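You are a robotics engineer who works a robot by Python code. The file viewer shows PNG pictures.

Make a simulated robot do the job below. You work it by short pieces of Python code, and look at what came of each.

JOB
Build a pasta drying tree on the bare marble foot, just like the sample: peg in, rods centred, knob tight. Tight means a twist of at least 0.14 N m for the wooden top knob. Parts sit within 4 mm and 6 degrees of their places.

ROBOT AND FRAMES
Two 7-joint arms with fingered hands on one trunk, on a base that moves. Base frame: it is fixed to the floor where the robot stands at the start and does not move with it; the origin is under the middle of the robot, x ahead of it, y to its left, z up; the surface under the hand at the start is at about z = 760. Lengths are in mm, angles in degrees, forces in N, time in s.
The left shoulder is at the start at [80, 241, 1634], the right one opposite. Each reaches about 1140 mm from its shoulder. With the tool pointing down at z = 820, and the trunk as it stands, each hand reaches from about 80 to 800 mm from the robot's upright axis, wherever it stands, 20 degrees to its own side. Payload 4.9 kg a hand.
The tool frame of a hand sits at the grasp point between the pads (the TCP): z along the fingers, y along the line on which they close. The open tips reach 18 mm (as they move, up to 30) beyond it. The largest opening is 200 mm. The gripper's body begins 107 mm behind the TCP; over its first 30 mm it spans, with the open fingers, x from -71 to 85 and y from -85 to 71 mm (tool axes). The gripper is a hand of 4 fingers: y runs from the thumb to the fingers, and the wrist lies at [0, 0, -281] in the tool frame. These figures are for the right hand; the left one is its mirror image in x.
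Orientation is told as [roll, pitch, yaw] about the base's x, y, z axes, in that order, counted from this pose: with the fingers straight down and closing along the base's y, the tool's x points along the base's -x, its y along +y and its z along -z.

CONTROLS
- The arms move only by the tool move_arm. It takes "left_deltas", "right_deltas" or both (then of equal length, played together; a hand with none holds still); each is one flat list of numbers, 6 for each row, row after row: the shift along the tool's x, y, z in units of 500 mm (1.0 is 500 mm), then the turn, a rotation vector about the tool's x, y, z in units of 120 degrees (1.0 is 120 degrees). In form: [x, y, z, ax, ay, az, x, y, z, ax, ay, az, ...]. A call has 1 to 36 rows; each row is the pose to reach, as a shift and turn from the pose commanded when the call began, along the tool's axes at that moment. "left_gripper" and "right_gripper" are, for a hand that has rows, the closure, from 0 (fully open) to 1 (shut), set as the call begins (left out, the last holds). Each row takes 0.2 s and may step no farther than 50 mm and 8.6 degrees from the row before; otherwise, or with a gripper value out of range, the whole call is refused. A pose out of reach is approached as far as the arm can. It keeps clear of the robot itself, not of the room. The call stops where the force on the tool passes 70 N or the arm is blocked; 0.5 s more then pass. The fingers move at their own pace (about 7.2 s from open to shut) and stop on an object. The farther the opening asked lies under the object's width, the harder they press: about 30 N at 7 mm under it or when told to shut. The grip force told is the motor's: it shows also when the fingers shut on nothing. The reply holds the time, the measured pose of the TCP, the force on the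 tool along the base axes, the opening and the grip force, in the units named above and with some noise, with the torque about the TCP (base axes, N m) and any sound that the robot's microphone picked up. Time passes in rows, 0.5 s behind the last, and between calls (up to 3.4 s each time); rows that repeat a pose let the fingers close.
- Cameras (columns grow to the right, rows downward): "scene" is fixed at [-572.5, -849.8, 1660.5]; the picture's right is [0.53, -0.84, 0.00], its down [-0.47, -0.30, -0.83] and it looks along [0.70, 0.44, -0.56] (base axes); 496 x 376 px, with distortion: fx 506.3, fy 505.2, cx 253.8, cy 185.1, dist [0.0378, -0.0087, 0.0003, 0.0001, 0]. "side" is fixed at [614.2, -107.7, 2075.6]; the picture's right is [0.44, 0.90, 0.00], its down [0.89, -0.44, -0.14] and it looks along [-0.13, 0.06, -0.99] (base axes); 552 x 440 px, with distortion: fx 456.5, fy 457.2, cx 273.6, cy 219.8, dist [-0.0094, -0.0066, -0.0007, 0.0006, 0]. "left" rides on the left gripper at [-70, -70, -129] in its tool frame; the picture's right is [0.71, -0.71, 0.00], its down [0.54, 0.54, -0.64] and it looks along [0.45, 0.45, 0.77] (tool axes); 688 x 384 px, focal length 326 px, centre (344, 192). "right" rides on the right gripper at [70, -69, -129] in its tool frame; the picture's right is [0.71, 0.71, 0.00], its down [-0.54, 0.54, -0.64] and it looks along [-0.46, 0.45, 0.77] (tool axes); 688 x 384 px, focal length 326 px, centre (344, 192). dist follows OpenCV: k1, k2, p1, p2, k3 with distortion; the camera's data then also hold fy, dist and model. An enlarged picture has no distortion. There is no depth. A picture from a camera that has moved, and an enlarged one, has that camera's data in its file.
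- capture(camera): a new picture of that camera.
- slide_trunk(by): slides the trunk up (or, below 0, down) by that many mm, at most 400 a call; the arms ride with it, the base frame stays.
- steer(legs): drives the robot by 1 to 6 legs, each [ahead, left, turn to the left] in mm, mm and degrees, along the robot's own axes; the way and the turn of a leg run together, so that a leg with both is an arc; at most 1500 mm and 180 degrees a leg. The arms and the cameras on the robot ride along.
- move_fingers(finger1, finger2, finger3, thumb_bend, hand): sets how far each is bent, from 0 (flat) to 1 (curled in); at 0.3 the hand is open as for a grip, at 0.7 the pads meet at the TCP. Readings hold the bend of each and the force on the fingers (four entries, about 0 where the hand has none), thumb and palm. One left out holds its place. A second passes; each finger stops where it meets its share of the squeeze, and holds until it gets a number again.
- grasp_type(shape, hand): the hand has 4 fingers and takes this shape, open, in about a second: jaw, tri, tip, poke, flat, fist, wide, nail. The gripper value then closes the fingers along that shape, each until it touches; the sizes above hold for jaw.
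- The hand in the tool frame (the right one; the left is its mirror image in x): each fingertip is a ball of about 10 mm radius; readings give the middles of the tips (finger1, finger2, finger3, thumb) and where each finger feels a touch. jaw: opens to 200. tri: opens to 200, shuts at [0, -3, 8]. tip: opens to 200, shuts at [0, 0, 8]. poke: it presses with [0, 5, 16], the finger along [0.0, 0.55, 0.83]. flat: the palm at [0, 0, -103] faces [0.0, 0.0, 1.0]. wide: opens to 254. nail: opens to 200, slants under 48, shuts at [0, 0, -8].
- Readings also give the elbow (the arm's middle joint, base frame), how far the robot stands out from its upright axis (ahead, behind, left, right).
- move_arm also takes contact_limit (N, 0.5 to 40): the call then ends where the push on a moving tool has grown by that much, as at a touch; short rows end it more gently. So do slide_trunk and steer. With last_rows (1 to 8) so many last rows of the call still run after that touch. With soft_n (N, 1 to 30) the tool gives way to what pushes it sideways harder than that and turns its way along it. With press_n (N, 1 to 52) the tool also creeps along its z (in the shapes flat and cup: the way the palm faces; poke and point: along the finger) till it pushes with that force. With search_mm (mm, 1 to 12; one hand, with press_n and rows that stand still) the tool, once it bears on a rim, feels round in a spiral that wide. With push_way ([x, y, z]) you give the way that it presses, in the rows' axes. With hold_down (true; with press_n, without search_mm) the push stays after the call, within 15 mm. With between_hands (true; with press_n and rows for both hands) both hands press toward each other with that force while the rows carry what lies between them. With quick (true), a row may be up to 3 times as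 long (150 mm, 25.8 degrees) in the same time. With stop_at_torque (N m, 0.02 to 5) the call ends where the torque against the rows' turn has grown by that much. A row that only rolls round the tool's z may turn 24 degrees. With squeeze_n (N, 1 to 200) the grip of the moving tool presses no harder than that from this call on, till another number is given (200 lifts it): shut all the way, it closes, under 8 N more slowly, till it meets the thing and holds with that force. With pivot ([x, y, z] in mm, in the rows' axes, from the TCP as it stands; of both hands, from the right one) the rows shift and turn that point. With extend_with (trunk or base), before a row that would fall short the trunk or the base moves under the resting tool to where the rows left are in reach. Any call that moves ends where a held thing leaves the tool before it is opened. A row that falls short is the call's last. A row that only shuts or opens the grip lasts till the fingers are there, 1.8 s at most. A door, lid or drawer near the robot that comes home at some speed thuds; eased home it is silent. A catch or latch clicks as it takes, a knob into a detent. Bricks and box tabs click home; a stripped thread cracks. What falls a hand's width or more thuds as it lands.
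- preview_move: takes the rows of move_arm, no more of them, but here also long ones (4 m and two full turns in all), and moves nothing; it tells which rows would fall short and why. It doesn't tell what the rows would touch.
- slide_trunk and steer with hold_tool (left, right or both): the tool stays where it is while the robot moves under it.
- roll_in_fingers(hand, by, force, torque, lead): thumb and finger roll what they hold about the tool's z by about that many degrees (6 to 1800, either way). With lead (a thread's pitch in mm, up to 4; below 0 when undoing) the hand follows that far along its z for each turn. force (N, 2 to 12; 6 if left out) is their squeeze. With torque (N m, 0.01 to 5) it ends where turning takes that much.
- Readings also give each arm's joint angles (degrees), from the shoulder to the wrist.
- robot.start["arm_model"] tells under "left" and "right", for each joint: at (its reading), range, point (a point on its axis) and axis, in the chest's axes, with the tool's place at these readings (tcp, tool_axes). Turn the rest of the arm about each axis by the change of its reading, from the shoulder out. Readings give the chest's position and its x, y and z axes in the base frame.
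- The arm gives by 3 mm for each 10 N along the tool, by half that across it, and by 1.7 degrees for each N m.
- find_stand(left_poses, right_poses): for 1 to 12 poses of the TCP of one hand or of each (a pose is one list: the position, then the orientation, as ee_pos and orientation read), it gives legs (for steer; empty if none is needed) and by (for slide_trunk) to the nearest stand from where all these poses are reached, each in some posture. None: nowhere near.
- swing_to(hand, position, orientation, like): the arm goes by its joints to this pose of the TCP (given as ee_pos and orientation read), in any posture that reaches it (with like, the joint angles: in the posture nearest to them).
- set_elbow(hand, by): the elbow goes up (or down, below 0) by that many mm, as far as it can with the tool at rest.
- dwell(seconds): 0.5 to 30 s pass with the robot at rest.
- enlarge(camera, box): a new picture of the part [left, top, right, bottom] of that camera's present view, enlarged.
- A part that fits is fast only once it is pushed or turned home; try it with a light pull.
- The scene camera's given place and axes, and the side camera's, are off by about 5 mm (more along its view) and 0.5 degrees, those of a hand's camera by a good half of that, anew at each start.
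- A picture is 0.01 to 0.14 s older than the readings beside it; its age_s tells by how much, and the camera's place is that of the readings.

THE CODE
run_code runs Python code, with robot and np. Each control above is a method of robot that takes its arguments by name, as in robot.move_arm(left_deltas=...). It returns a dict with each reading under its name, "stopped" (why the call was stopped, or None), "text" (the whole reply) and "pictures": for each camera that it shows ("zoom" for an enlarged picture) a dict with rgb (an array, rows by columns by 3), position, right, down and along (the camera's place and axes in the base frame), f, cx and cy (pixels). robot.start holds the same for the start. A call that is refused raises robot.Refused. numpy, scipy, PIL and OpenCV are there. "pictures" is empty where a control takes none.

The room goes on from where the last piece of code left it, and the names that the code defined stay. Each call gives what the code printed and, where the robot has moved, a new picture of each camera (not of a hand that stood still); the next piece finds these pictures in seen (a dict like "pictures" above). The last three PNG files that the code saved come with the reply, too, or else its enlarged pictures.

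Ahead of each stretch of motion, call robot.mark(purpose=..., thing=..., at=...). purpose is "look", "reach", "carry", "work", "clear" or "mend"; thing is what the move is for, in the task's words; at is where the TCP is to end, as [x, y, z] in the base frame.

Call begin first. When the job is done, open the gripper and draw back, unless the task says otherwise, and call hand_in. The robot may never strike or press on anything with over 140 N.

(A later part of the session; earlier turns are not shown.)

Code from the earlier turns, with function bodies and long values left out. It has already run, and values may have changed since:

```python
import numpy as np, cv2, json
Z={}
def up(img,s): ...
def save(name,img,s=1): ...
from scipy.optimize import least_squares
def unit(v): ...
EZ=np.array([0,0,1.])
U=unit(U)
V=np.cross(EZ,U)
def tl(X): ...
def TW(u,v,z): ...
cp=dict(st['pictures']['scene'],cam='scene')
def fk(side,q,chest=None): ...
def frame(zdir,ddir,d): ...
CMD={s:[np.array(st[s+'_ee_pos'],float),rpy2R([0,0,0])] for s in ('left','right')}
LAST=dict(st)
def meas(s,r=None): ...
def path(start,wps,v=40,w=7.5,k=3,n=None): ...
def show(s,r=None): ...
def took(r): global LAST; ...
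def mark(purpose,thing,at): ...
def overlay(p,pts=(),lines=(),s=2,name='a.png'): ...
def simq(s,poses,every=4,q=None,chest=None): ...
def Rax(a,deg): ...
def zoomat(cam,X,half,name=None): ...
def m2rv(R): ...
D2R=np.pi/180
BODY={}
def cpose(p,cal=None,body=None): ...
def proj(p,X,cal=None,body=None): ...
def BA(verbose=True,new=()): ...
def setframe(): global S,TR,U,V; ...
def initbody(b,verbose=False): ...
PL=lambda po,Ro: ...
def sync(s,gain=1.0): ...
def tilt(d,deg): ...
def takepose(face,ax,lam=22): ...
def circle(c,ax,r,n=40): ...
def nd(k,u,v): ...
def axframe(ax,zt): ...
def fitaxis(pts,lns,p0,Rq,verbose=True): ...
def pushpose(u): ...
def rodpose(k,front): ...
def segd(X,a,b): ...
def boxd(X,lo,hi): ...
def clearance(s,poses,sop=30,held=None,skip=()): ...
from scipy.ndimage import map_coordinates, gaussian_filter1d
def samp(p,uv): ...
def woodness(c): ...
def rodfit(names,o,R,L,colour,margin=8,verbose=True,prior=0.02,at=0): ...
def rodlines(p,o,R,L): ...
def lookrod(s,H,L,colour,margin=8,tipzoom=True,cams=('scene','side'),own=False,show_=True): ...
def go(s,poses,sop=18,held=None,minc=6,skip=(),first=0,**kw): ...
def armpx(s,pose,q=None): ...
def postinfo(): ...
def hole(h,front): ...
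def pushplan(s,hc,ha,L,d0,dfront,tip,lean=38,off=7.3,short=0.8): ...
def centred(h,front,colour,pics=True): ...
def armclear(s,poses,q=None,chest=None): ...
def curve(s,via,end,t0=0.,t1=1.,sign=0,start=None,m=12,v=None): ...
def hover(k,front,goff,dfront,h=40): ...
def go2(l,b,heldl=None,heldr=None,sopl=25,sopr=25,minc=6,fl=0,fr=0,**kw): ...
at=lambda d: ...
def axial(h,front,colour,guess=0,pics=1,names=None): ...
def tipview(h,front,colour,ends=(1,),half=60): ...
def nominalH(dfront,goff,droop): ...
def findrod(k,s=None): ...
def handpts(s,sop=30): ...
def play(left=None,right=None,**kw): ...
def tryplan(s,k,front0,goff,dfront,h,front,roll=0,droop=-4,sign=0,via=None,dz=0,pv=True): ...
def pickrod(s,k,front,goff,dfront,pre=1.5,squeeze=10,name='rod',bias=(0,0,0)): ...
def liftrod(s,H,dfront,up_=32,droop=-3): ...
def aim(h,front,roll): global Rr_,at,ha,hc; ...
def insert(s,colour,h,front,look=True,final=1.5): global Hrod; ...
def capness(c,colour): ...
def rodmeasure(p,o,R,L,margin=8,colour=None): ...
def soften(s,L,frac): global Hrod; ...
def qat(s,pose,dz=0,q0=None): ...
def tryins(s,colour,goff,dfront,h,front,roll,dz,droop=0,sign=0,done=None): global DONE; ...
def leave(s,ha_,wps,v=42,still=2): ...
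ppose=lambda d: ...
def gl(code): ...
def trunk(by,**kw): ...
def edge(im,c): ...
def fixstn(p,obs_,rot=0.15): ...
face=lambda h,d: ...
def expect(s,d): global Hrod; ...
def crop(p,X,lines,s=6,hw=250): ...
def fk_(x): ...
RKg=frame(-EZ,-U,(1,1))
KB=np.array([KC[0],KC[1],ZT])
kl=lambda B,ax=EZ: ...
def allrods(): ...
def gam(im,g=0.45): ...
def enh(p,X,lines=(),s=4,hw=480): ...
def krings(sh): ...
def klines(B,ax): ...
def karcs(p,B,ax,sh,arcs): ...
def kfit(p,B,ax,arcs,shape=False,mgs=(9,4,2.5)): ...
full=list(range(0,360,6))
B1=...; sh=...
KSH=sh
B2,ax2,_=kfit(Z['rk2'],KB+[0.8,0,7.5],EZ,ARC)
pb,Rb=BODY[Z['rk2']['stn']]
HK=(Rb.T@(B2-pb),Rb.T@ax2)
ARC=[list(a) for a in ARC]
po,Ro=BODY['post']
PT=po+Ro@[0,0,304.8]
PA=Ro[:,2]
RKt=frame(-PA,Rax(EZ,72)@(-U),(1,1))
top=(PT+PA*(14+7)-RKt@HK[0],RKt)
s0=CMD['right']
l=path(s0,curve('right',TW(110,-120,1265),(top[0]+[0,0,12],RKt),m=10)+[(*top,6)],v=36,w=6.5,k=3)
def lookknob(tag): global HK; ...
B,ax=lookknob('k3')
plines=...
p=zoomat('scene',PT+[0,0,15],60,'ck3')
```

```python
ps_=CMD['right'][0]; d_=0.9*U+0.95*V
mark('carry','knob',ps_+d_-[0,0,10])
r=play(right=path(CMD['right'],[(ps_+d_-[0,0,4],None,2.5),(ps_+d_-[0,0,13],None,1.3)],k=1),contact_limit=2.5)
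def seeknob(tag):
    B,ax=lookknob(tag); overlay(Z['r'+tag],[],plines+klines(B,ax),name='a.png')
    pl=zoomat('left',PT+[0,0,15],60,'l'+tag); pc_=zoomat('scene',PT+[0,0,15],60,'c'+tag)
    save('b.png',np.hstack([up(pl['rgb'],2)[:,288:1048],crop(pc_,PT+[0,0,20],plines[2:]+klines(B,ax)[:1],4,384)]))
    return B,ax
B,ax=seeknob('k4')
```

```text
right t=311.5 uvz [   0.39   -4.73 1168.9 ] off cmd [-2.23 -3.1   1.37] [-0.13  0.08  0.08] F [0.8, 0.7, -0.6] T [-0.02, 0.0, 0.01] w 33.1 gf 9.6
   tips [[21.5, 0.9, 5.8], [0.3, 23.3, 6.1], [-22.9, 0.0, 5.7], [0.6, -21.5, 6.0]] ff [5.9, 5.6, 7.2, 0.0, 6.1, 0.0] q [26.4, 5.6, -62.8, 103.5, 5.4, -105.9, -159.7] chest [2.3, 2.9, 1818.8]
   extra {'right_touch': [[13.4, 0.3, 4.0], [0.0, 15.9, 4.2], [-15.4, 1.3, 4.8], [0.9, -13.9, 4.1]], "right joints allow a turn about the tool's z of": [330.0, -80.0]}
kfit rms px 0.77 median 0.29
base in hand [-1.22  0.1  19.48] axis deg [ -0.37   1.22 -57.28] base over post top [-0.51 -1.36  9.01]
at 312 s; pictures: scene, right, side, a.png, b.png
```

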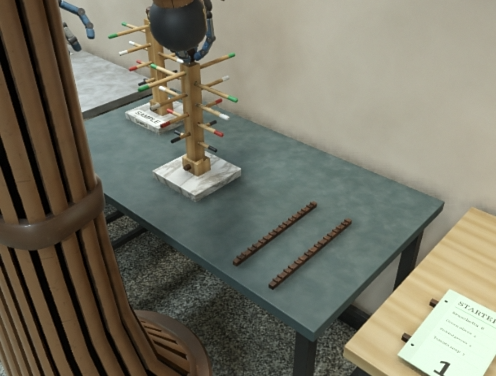

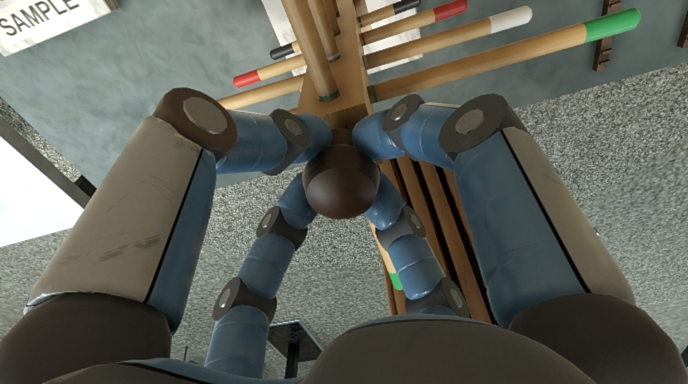

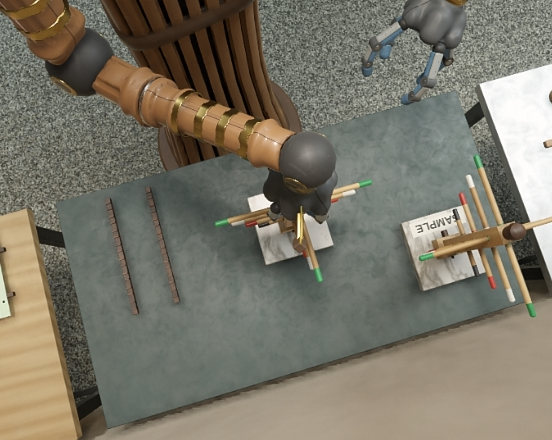

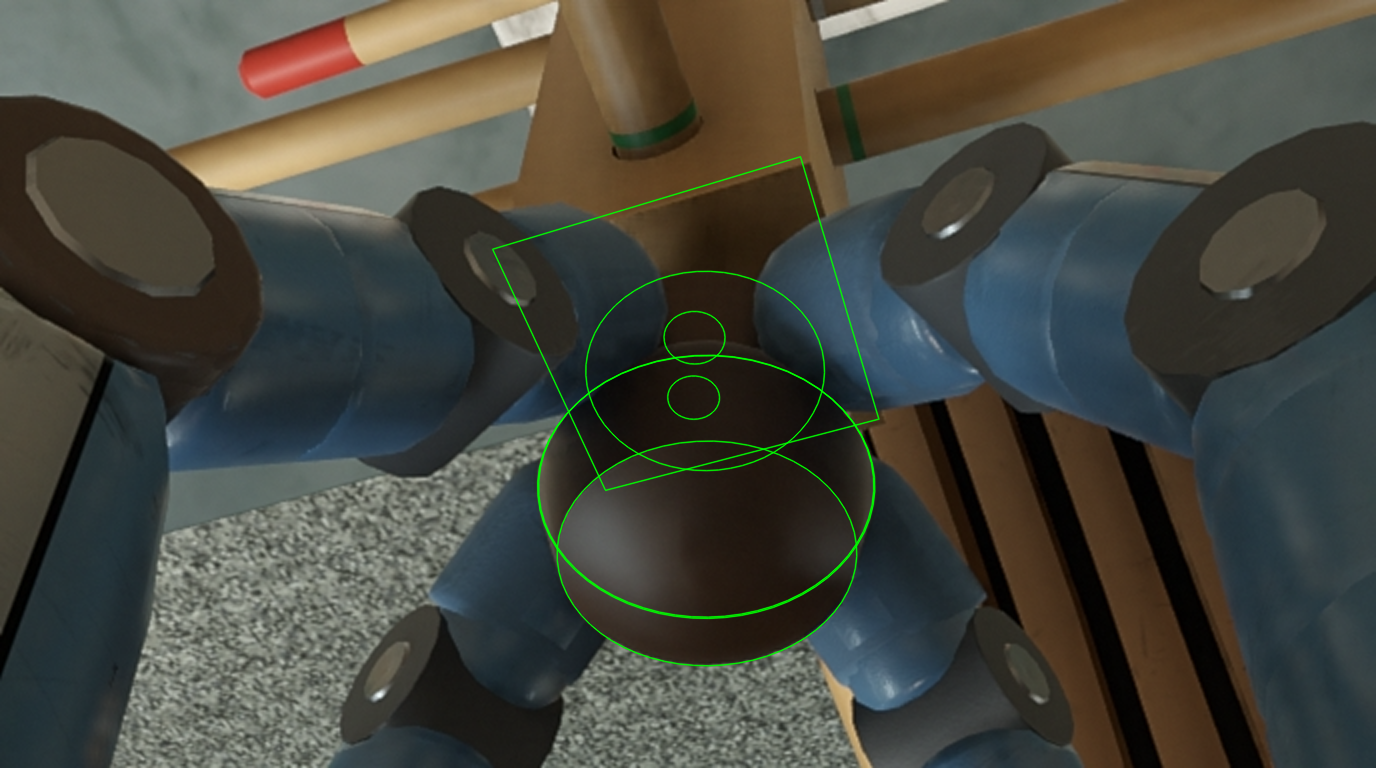

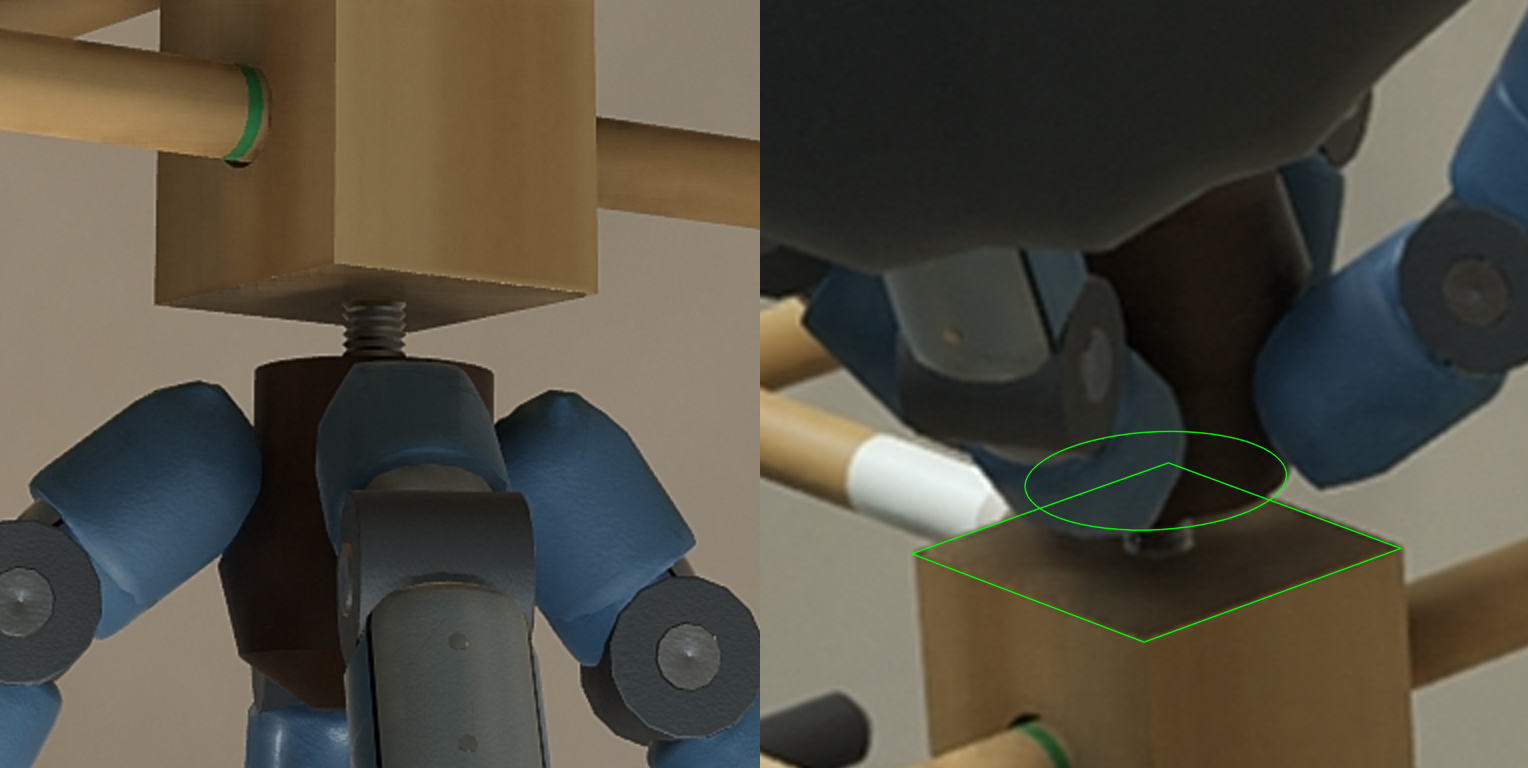

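```python
ps_=CMD['right'][0].copy(); Rs_=CMD['right'][1].copy(); d_=1.2*V+0.2*U
mark('carry','knob',ps_+d_-[0,0,4])
r=play(right=[(ps_+d_*.6,Rs_),(ps_+d_,Rs_),(ps_+d_,Rs_)],press_n=3)
CMD['right'][1]=Rs_
def seeknob(tag,fit=True):
    if fit: B,ax=lookknob(tag); overlay(Z['r'+tag],[],plines+klines(B,ax),s=1,name='a.png')
    pl=zoomat('left',PT+[0,0,15],60,'l'+tag); pc_=zoomat('scene',PT+[0,0,15],60,'c'+tag)
    im=up(pl['rgb'],2)[:,288:1048].copy()
    for c_3 in (160,602): cv2.line(im,(c_3,230),(c_3,330),(0,255,0),1)
    save('b.png',np.hstack([im,crop(pc_,PT+[0,0,20],plines[2:],4,384)]))
seeknob('k5')
```

```text
right t=312.6 uvz [   0.09   -2.95 1165.6 ] off cmd [-2.63 -2.45 -1.93] [-0.23  0.05  0.08] F [-0.6, -0.2, -0.3] T [-0.01, -0.01, 0.02] w 33.9 gf 10.0
   tips [[20.3, -0.8, 5.9], [0.3, 23.3, 6.1], [-22.9, 0.0, 5.7], [-0.4, -21.2, 6.0]] ff [5.9, 5.4, 7.1, 0.0, 5.8, 0.0] q [26.3, 5.6, -62.8, 103.0, 5.4, -105.5, -159.5] chest [2.3, 2.9, 1818.8]
   extra {'right_touch': [[14.0, 0.8, 4.2], [-0.2, 16.1, 3.6], [-16.2, 1.1, 5.1], [0.2, -13.1, 3.6]], "right joints allow a turn about the tool's z of": [330.0, -80.0]}
   (resynced)
kfit rms px 0.78 median 0.31
base in hand [-1.19 -0.3  19.28] axis deg [ -0.38   2.27 -57.25] base over post top [-1.55 -0.48  6.46]
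at 313 s; pictures: scene, right, side, a.png, b.png
```

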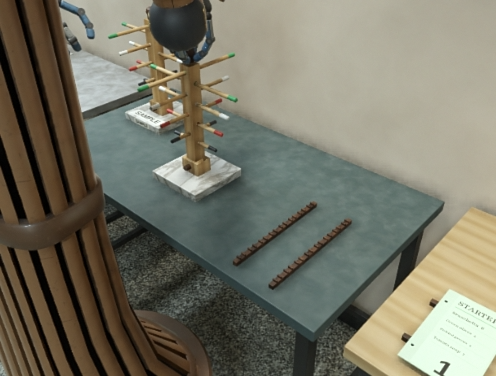

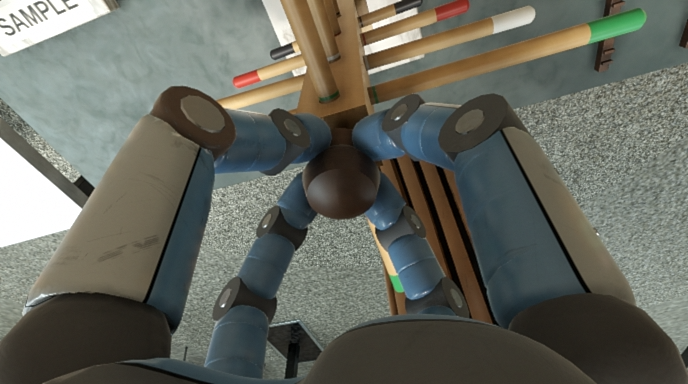

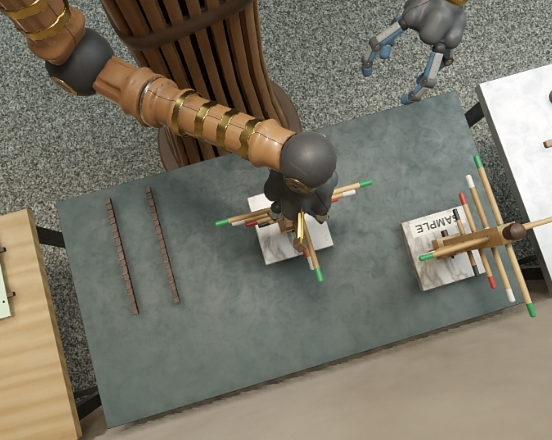

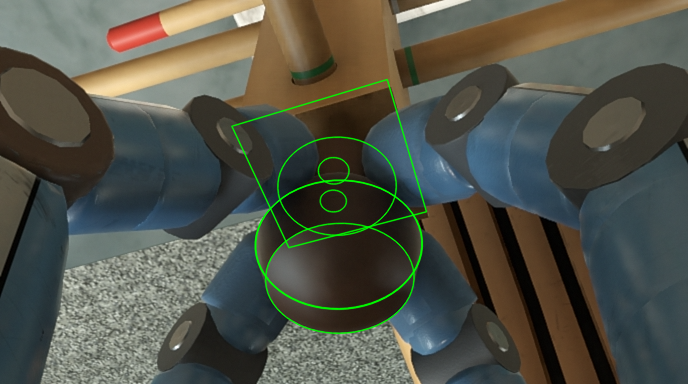

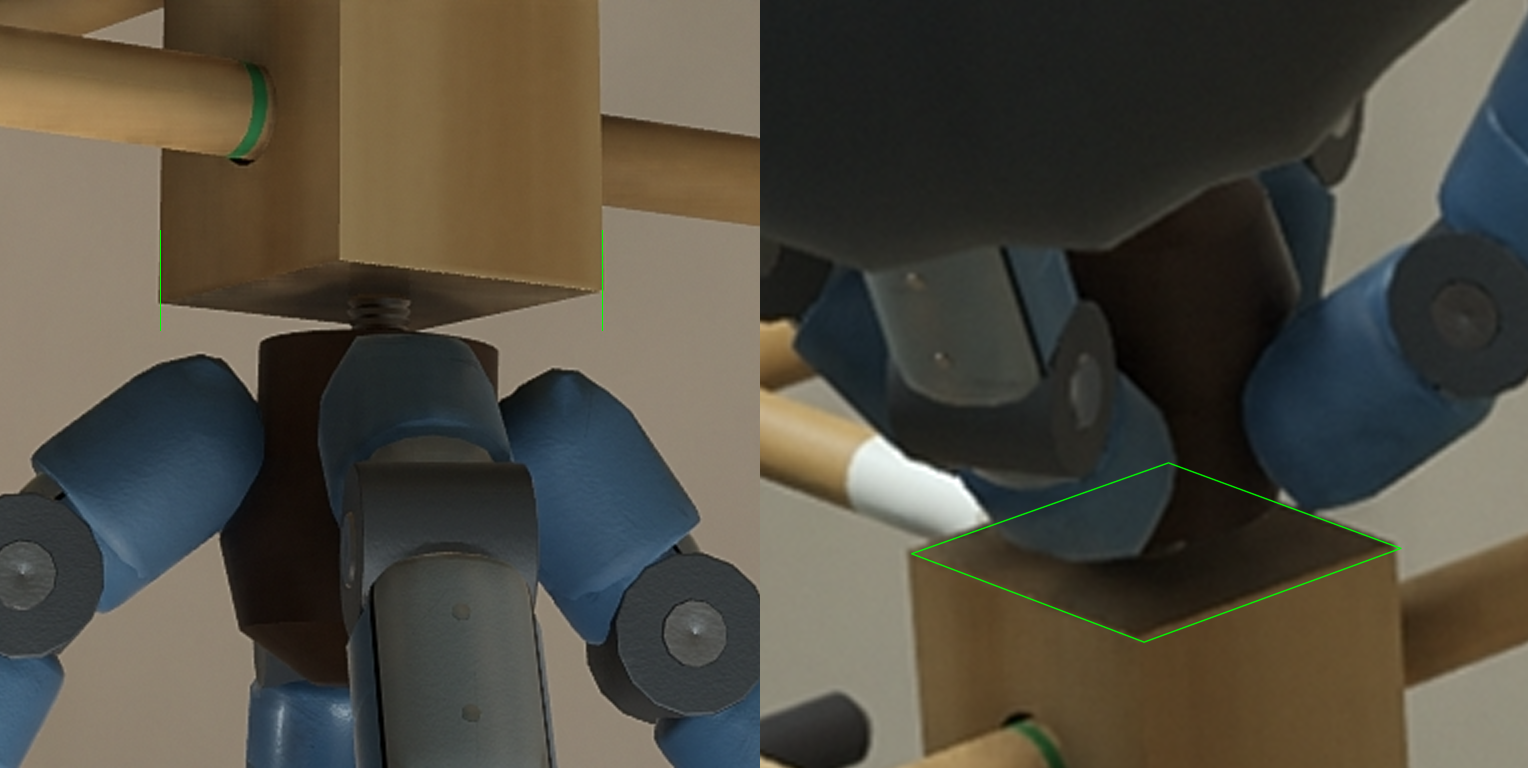

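```python
def twist(angs,shift=None,**kw):
    sh=np.zeros((len(angs),3)) if shift is None else np.array(shift,float)
    j0=LAST['right_joint angles'][6]
    r=robot.move_arm(right_deltas=[float(v) for a,s_ in zip(angs,sh) for v in (*(s_/500),0,0,a/120)],**kw); took(r)
    CMD['right']=list(meas('right')); show('right'); print('   turned',round(r['right_joint angles'][6]-j0,1),'tool z',np.degrees(CMD['right'][1][:,2]@TR)[:2]); return r
def ramp(tot,step=23.8):
    n=int(np.ceil(abs(tot)/step+1)); d=np.ones(n); d[0]=d[-1]=.5; return list(np.cumsum(d)/d.sum()*tot)
A=[0]+ramp(318)
t_=robot.preview_move(right_deltas=[v for a in A for v in (0,0,0,0,0,a/120)])['text']; print(t_); assert t_.startswith('every')
mark('work','knob',PT+[0,0,22])
r=twist(A,press_n=3,stop_at_torque=0.12)
seeknob('k6')
```

```text
every row is in reach
right fingertips at the last pose, as now bent (base frame): [[497.0, 5.0, 1159.0], [467.0, -4.0, 1159.0], [459.0, 27.0, 1159.0], [490.0, 34.0, 1160.0]]
right t=317.9 uvz [   0.94   -2.61 1160.6 ] off cmd [0. 0. 0.] [0. 0. 0.] F [0.2, 0.3, 1.7] T [0.0, 0.01, -0.01] w 33.6 gf 9.5
   tips [[21.2, 1.0, 6.2], [0.3, 23.3, 6.1], [-22.9, 0.0, 5.7], [-0.4, -21.2, 6.0]] ff [6.2, 5.3, 7.7, 0.0, 5.8, 0.1] q [1.9, 3.3, -36.0, 102.6, 2.1, -105.2, 155.2] chest [2.0, 3.0, 1818.8]
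   extra {'right_touch': [[13.8, -0.3, 4.3], [0.1, 16.3, 4.9], [-15.5, 0.9, 5.5], [-0.8, -13.6, 4.1]], "right joints allow a turn about the tool's z of": [10.0, -330.0]}
   turned 314.7 tool z [-0.13 -0.06]
kfit rms px 0.67 median 0.25
base in hand [-0.71  0.15 18.62] axis deg [ -0.18   0.55 -57.29] base over post top [-0.77 -1.4   2.65]
at 318 s; pictures: scene, right, side, a.png, b.png
```

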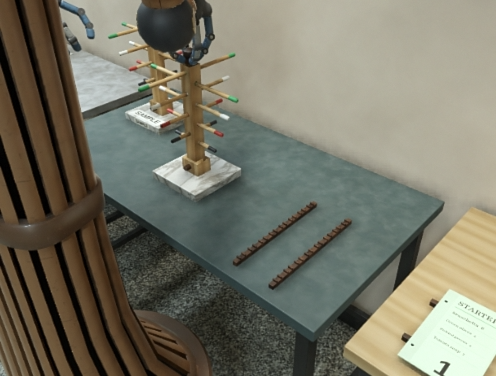

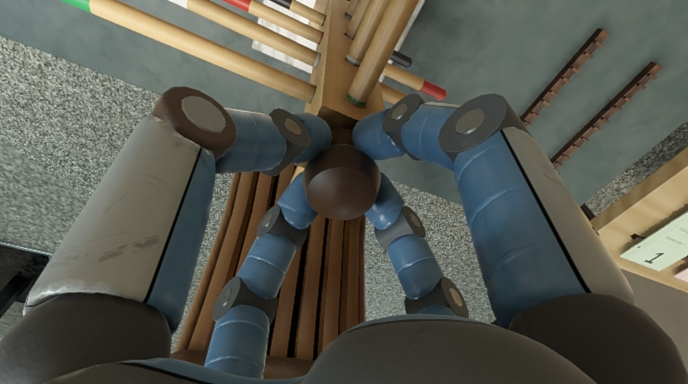

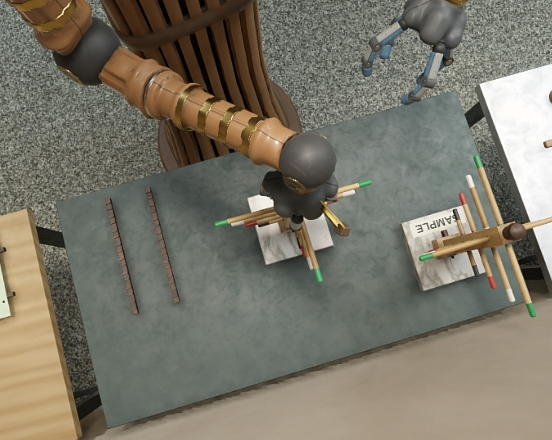

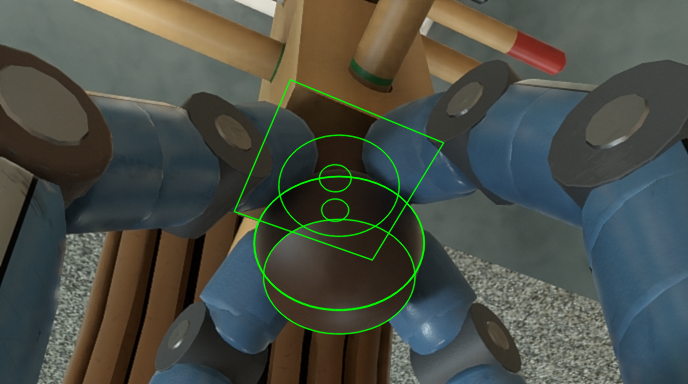

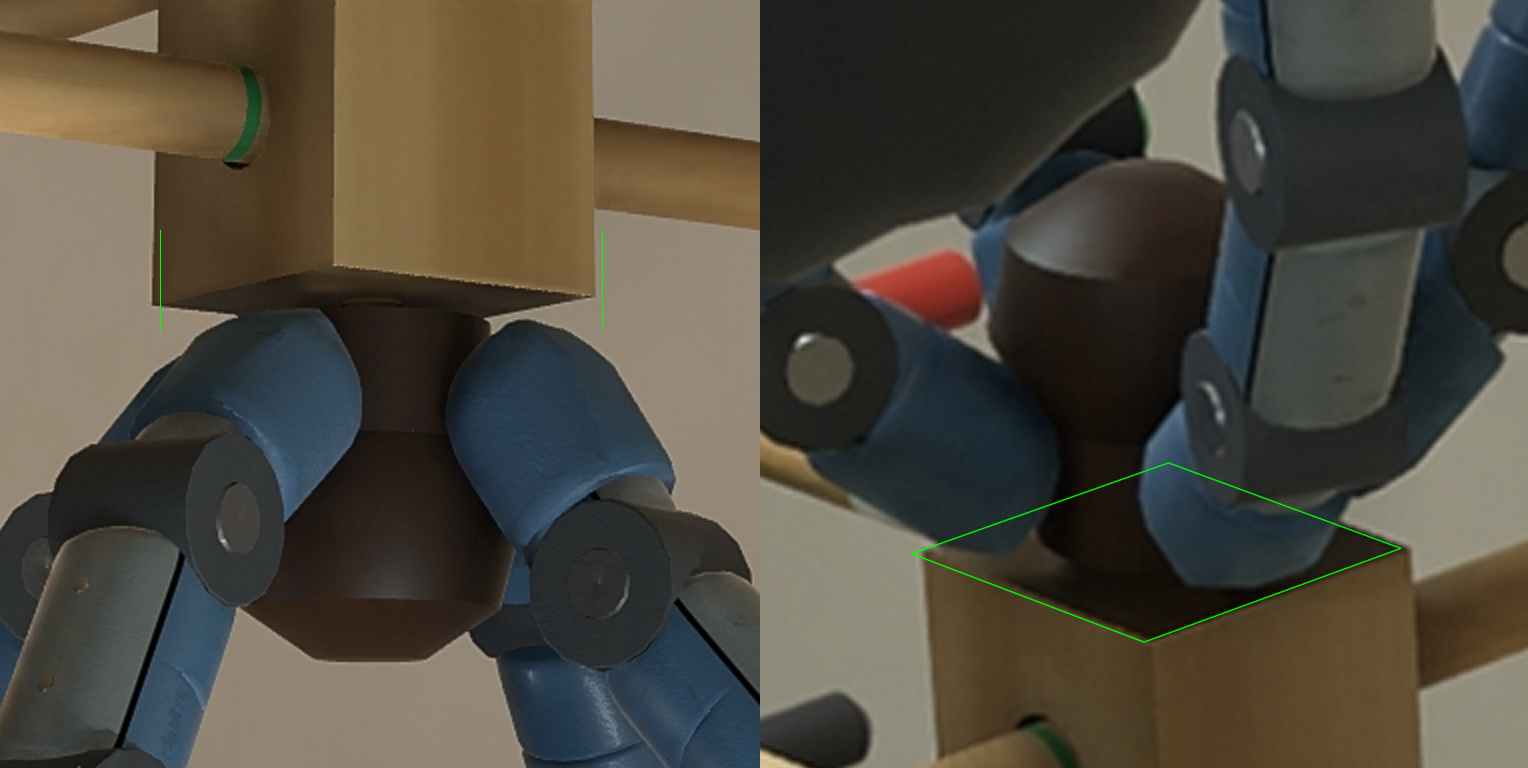

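```python
sh=CMD['right'][1].T@(1.3*V+0.3*U+14*EZ)
A=[0,-4,-12]+[-12+a for a in ramp(-304)]; SH=[sh*0,sh*.5]+[sh]*(len(A)-2)
mark('work','knob',PT+[0,0,35])
r=twist(A,SH,right_gripper=0.76)
seeknob('k7',fit=False)
pr=zoomat('right',PT+[0,0,15],85,'rk7'); B,ax,_=kfit(pr,PT+[0,0,2],PA,[range(-40,41,3),[],ARC[2],full]); pb,Rb=BODY[pr['stn']]
print('base in hand',Rb.T@(B-pb),'axis',np.degrees(Rb.T@ax),'knob equator - TCP, uvz',(B+24*ax-pb)@TR); overlay(pr,[],plines+klines(B,ax),name='a.png')
```

```text
right t=322.9 uvz [   1.08   -0.45 1175.2 ] off cmd [0. 0. 0.] [0. 0. 0.] F [0.3, -0.4, 0.1] T [-0.01, -0.02, -0.02] w 48.6 gf 0.0
   tips [[32.9, 0.7, 8.2], [0.6, 32.9, 8.1], [-32.7, -0.2, 8.0], [-0.4, -33.2, 8.2]] ff [0.0, 0.1, 0.0, 0.1, 0.0, 0.0] q [17.8, 5.1, -53.6, 103.9, 4.7, -106.9, -158.9] chest [2.2, 2.9, 1818.4]
   extra {"right joints allow a turn about the tool's z of": [330.0, -10.0]}
   turned -314.1 tool z [-0.22  0.23]
kfit rms px 1.0 median 0.21
base in hand [-0.32  0.99 32.61] axis [ -0.57   0.32 -57.29] knob equator - TCP, uvz [-1.31  0.05 -8.6 ]
at 323 s; pictures: scene, right, side, b.png, a.png
```

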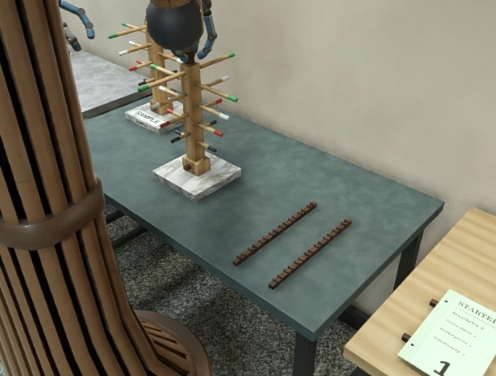

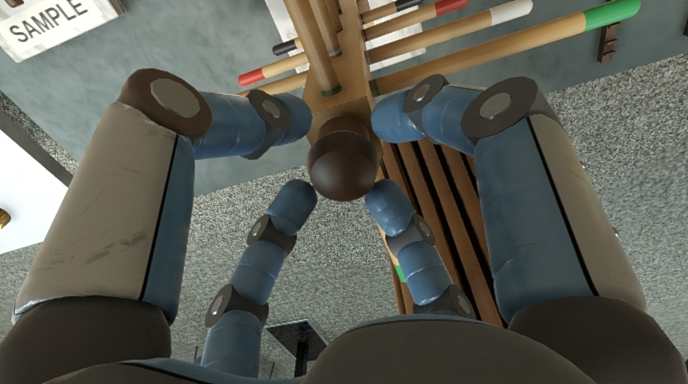

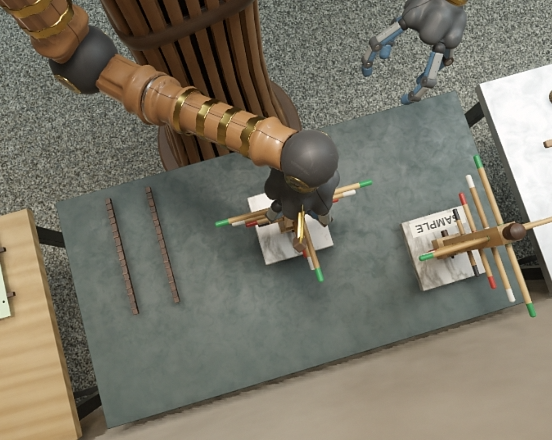

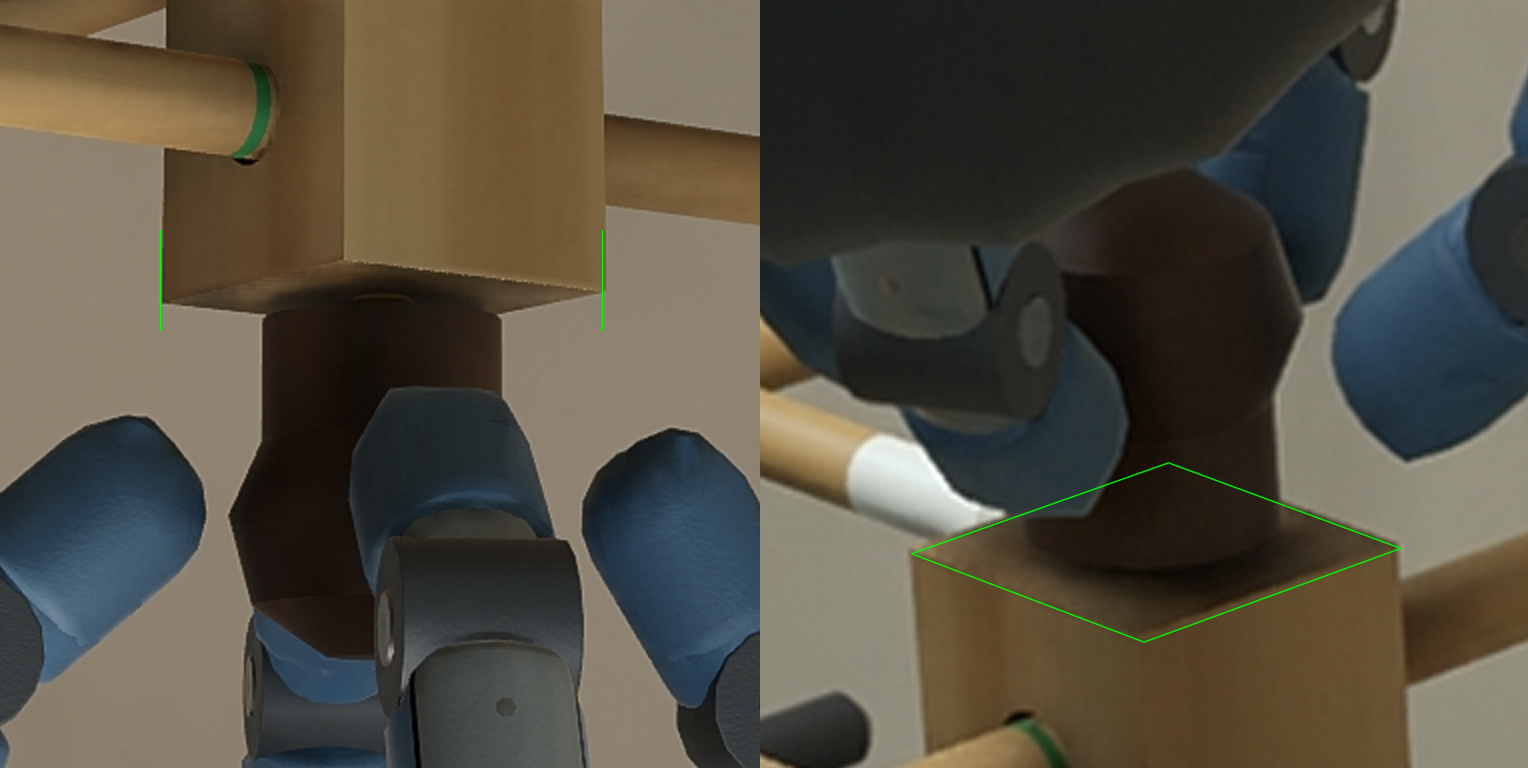

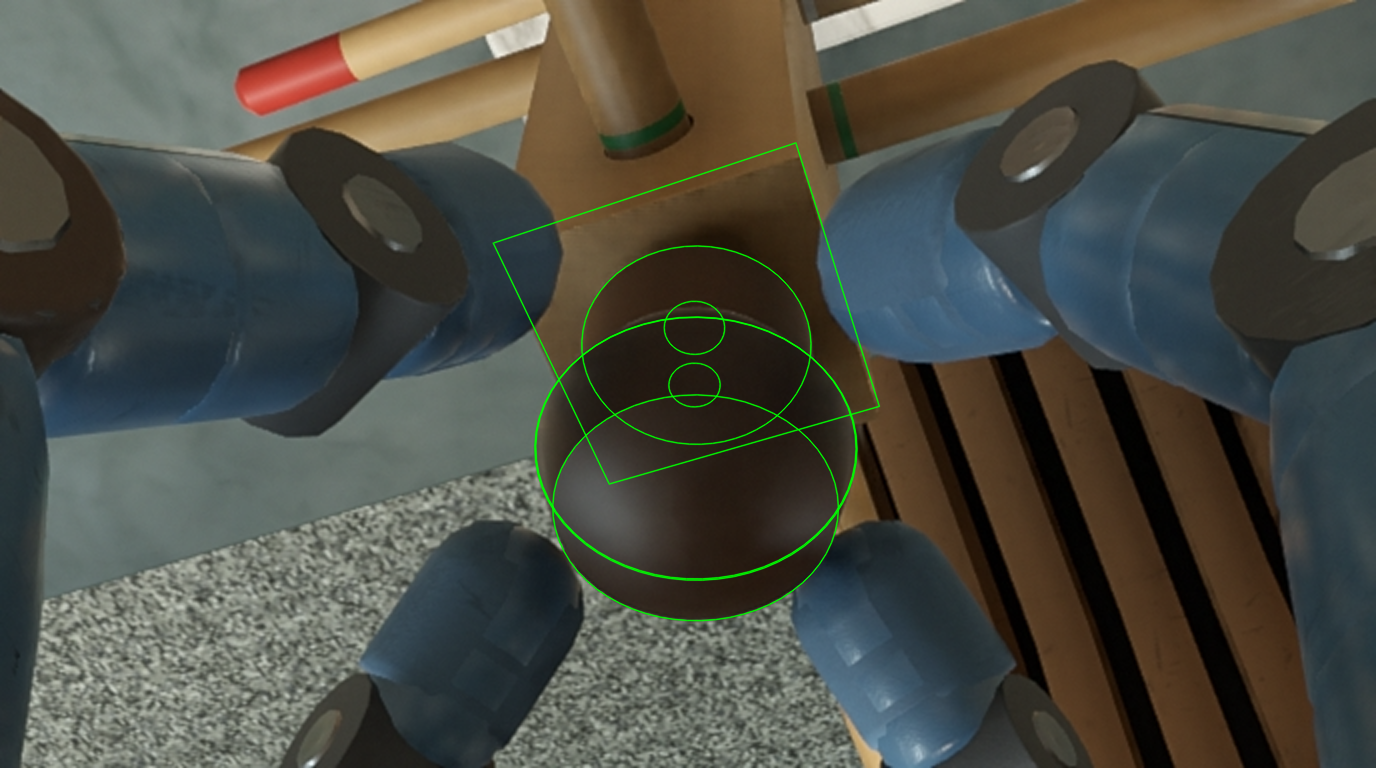

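```python
sh=CMD['right'][1].T@(-0.8*U)
A=[0,6]+[6+a for a in ramp(310,18)]; SH=[sh*0]+[sh]*(len(A)-1)
mark('work','knob',PT+[0,0,33])
r=twist(A,SH,right_gripper=0.86,squeeze_n=8,press_n=2,stop_at_torque=0.09)
seeknob('k8',fit=False)
def knobtop(tag):
    g=Z['l'+tag]['rgb'].astype(float).mean(2); return g
print(r['text'][:0])
```

```text
right t=329.3 uvz [  -0.83    0.03 1172.2 ] off cmd [0. 0. 0.] [0. 0. 0.] F [-1.2, 0.7, 2.0] T [-0.05, -0.02, 0.04] w 34.8 gf 5.9
   tips [[26.6, -0.1, 6.8], [-0.1, 27.3, 7.7], [-25.8, -0.1, 8.2], [-0.4, -24.9, 7.1]] ff [5.6, 7.3, 6.8, 0.0, 7.4, 0.0] q [-3.4, 3.5, -30.6, 103.7, 2.0, -106.6, 155.0] chest [2.1, 3.0, 1818.2]
   extra {'right_touch': [[19.3, 0.3, 5.7], [-0.1, 20.1, 6.4], [-19.3, -0.2, 6.0], [-0.1, -17.8, 6.3]], "right joints allow a turn about the tool's z of": [10.0, -330.0]}
   turned 313.9 tool z [0. 0.]
at 329 s; pictures: scene, right, side, b.png
```

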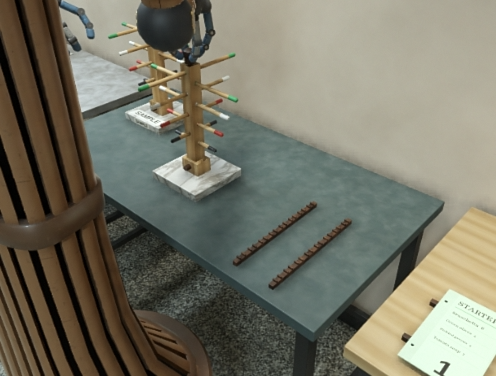

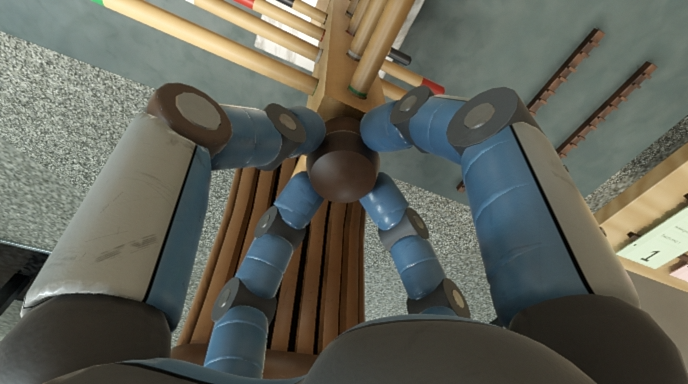

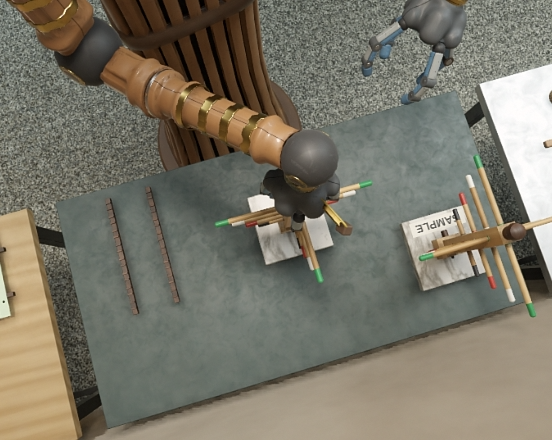

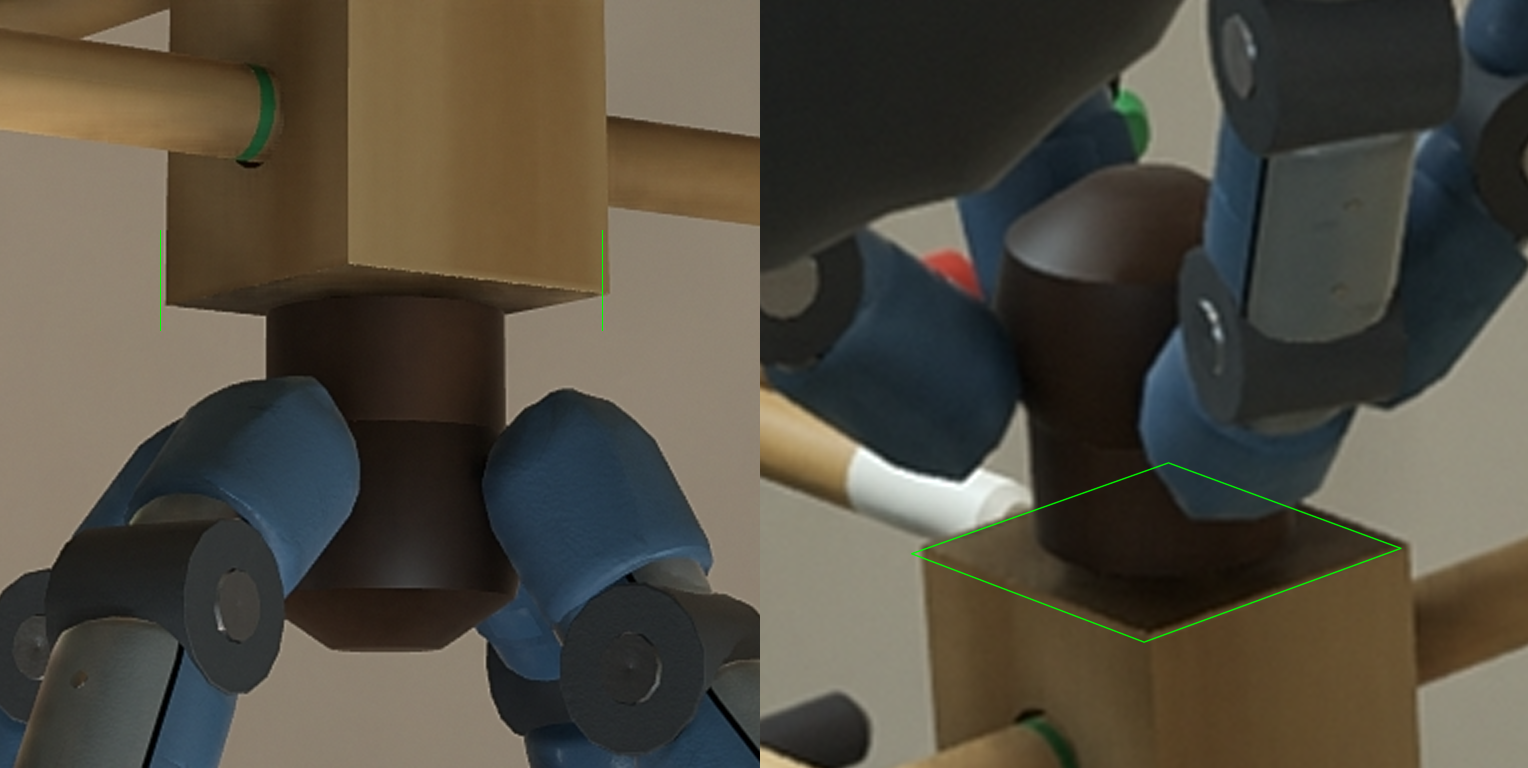

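```python
sh=CMD['right'][1].T@(1.0*EZ-0.5*U)
A=[0,-6]+[-6+a for a in ramp(-310)]; SH=[sh*0]+[sh]*(len(A)-1)
r=twist(A,SH,right_gripper=0.76)
seeknob('k9',fit=False)
pr=zoomat('right',PT+[0,0,15],85,'rk9'); B,ax,_=kfit(pr,PT+[0,0,1],PA,[range(-40,41,3),[],ARC[2],full]); pb,Rb=BODY[pr['stn']]
print('base in hand',Rb.T@(B-pb),'axis',np.degrees(Rb.T@ax),'knob equator - TCP, uvz',(B+24*ax-pb)@TR)
def lcrop(n): return np.clip((gam(up(Z[n]['rgb'],4)[480:720,860:1820].astype(float))-40.)*1.6,0,255).astype(np.uint8)
save('a.png',np.vstack([lcrop(n) for n in ('lk5','lk7','lk8','lk9')]))
```

```text
right t=334.2 uvz [  -0.56   -0.93 1173.6 ] off cmd [0. 0. 0.] [0. 0. 0.] F [0.5, 0.6, 0.5] T [-0.02, -0.04, -0.02] w 47.2 gf 0.0
   tips [[34.6, 0.0, 8.4], [0.3, 33.9, 7.7], [-33.0, 0.1, 7.5], [0.3, -33.0, 8.4]] ff [0.0, 0.0, 0.0, 0.1, 0.1, 0.0] q [5.6, 3.6, -40.1, 104.1, 2.8, -106.6, -160.7] chest [2.5, 2.9, 1818.2]
   extra {"right joints allow a turn about the tool's z of": [330.0, -10.0]}
   turned -315.7 tool z [-0.08  0.4 ]
kfit rms px 0.78 median 0.26
base in hand [-0.05 -0.02 32.06] axis [ -0.6   -0.01 -57.29] knob equator - TCP, uvz [-0.12  0.34 -8.06]
at 334 s; pictures: scene, right, side, b.png, a.png
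```

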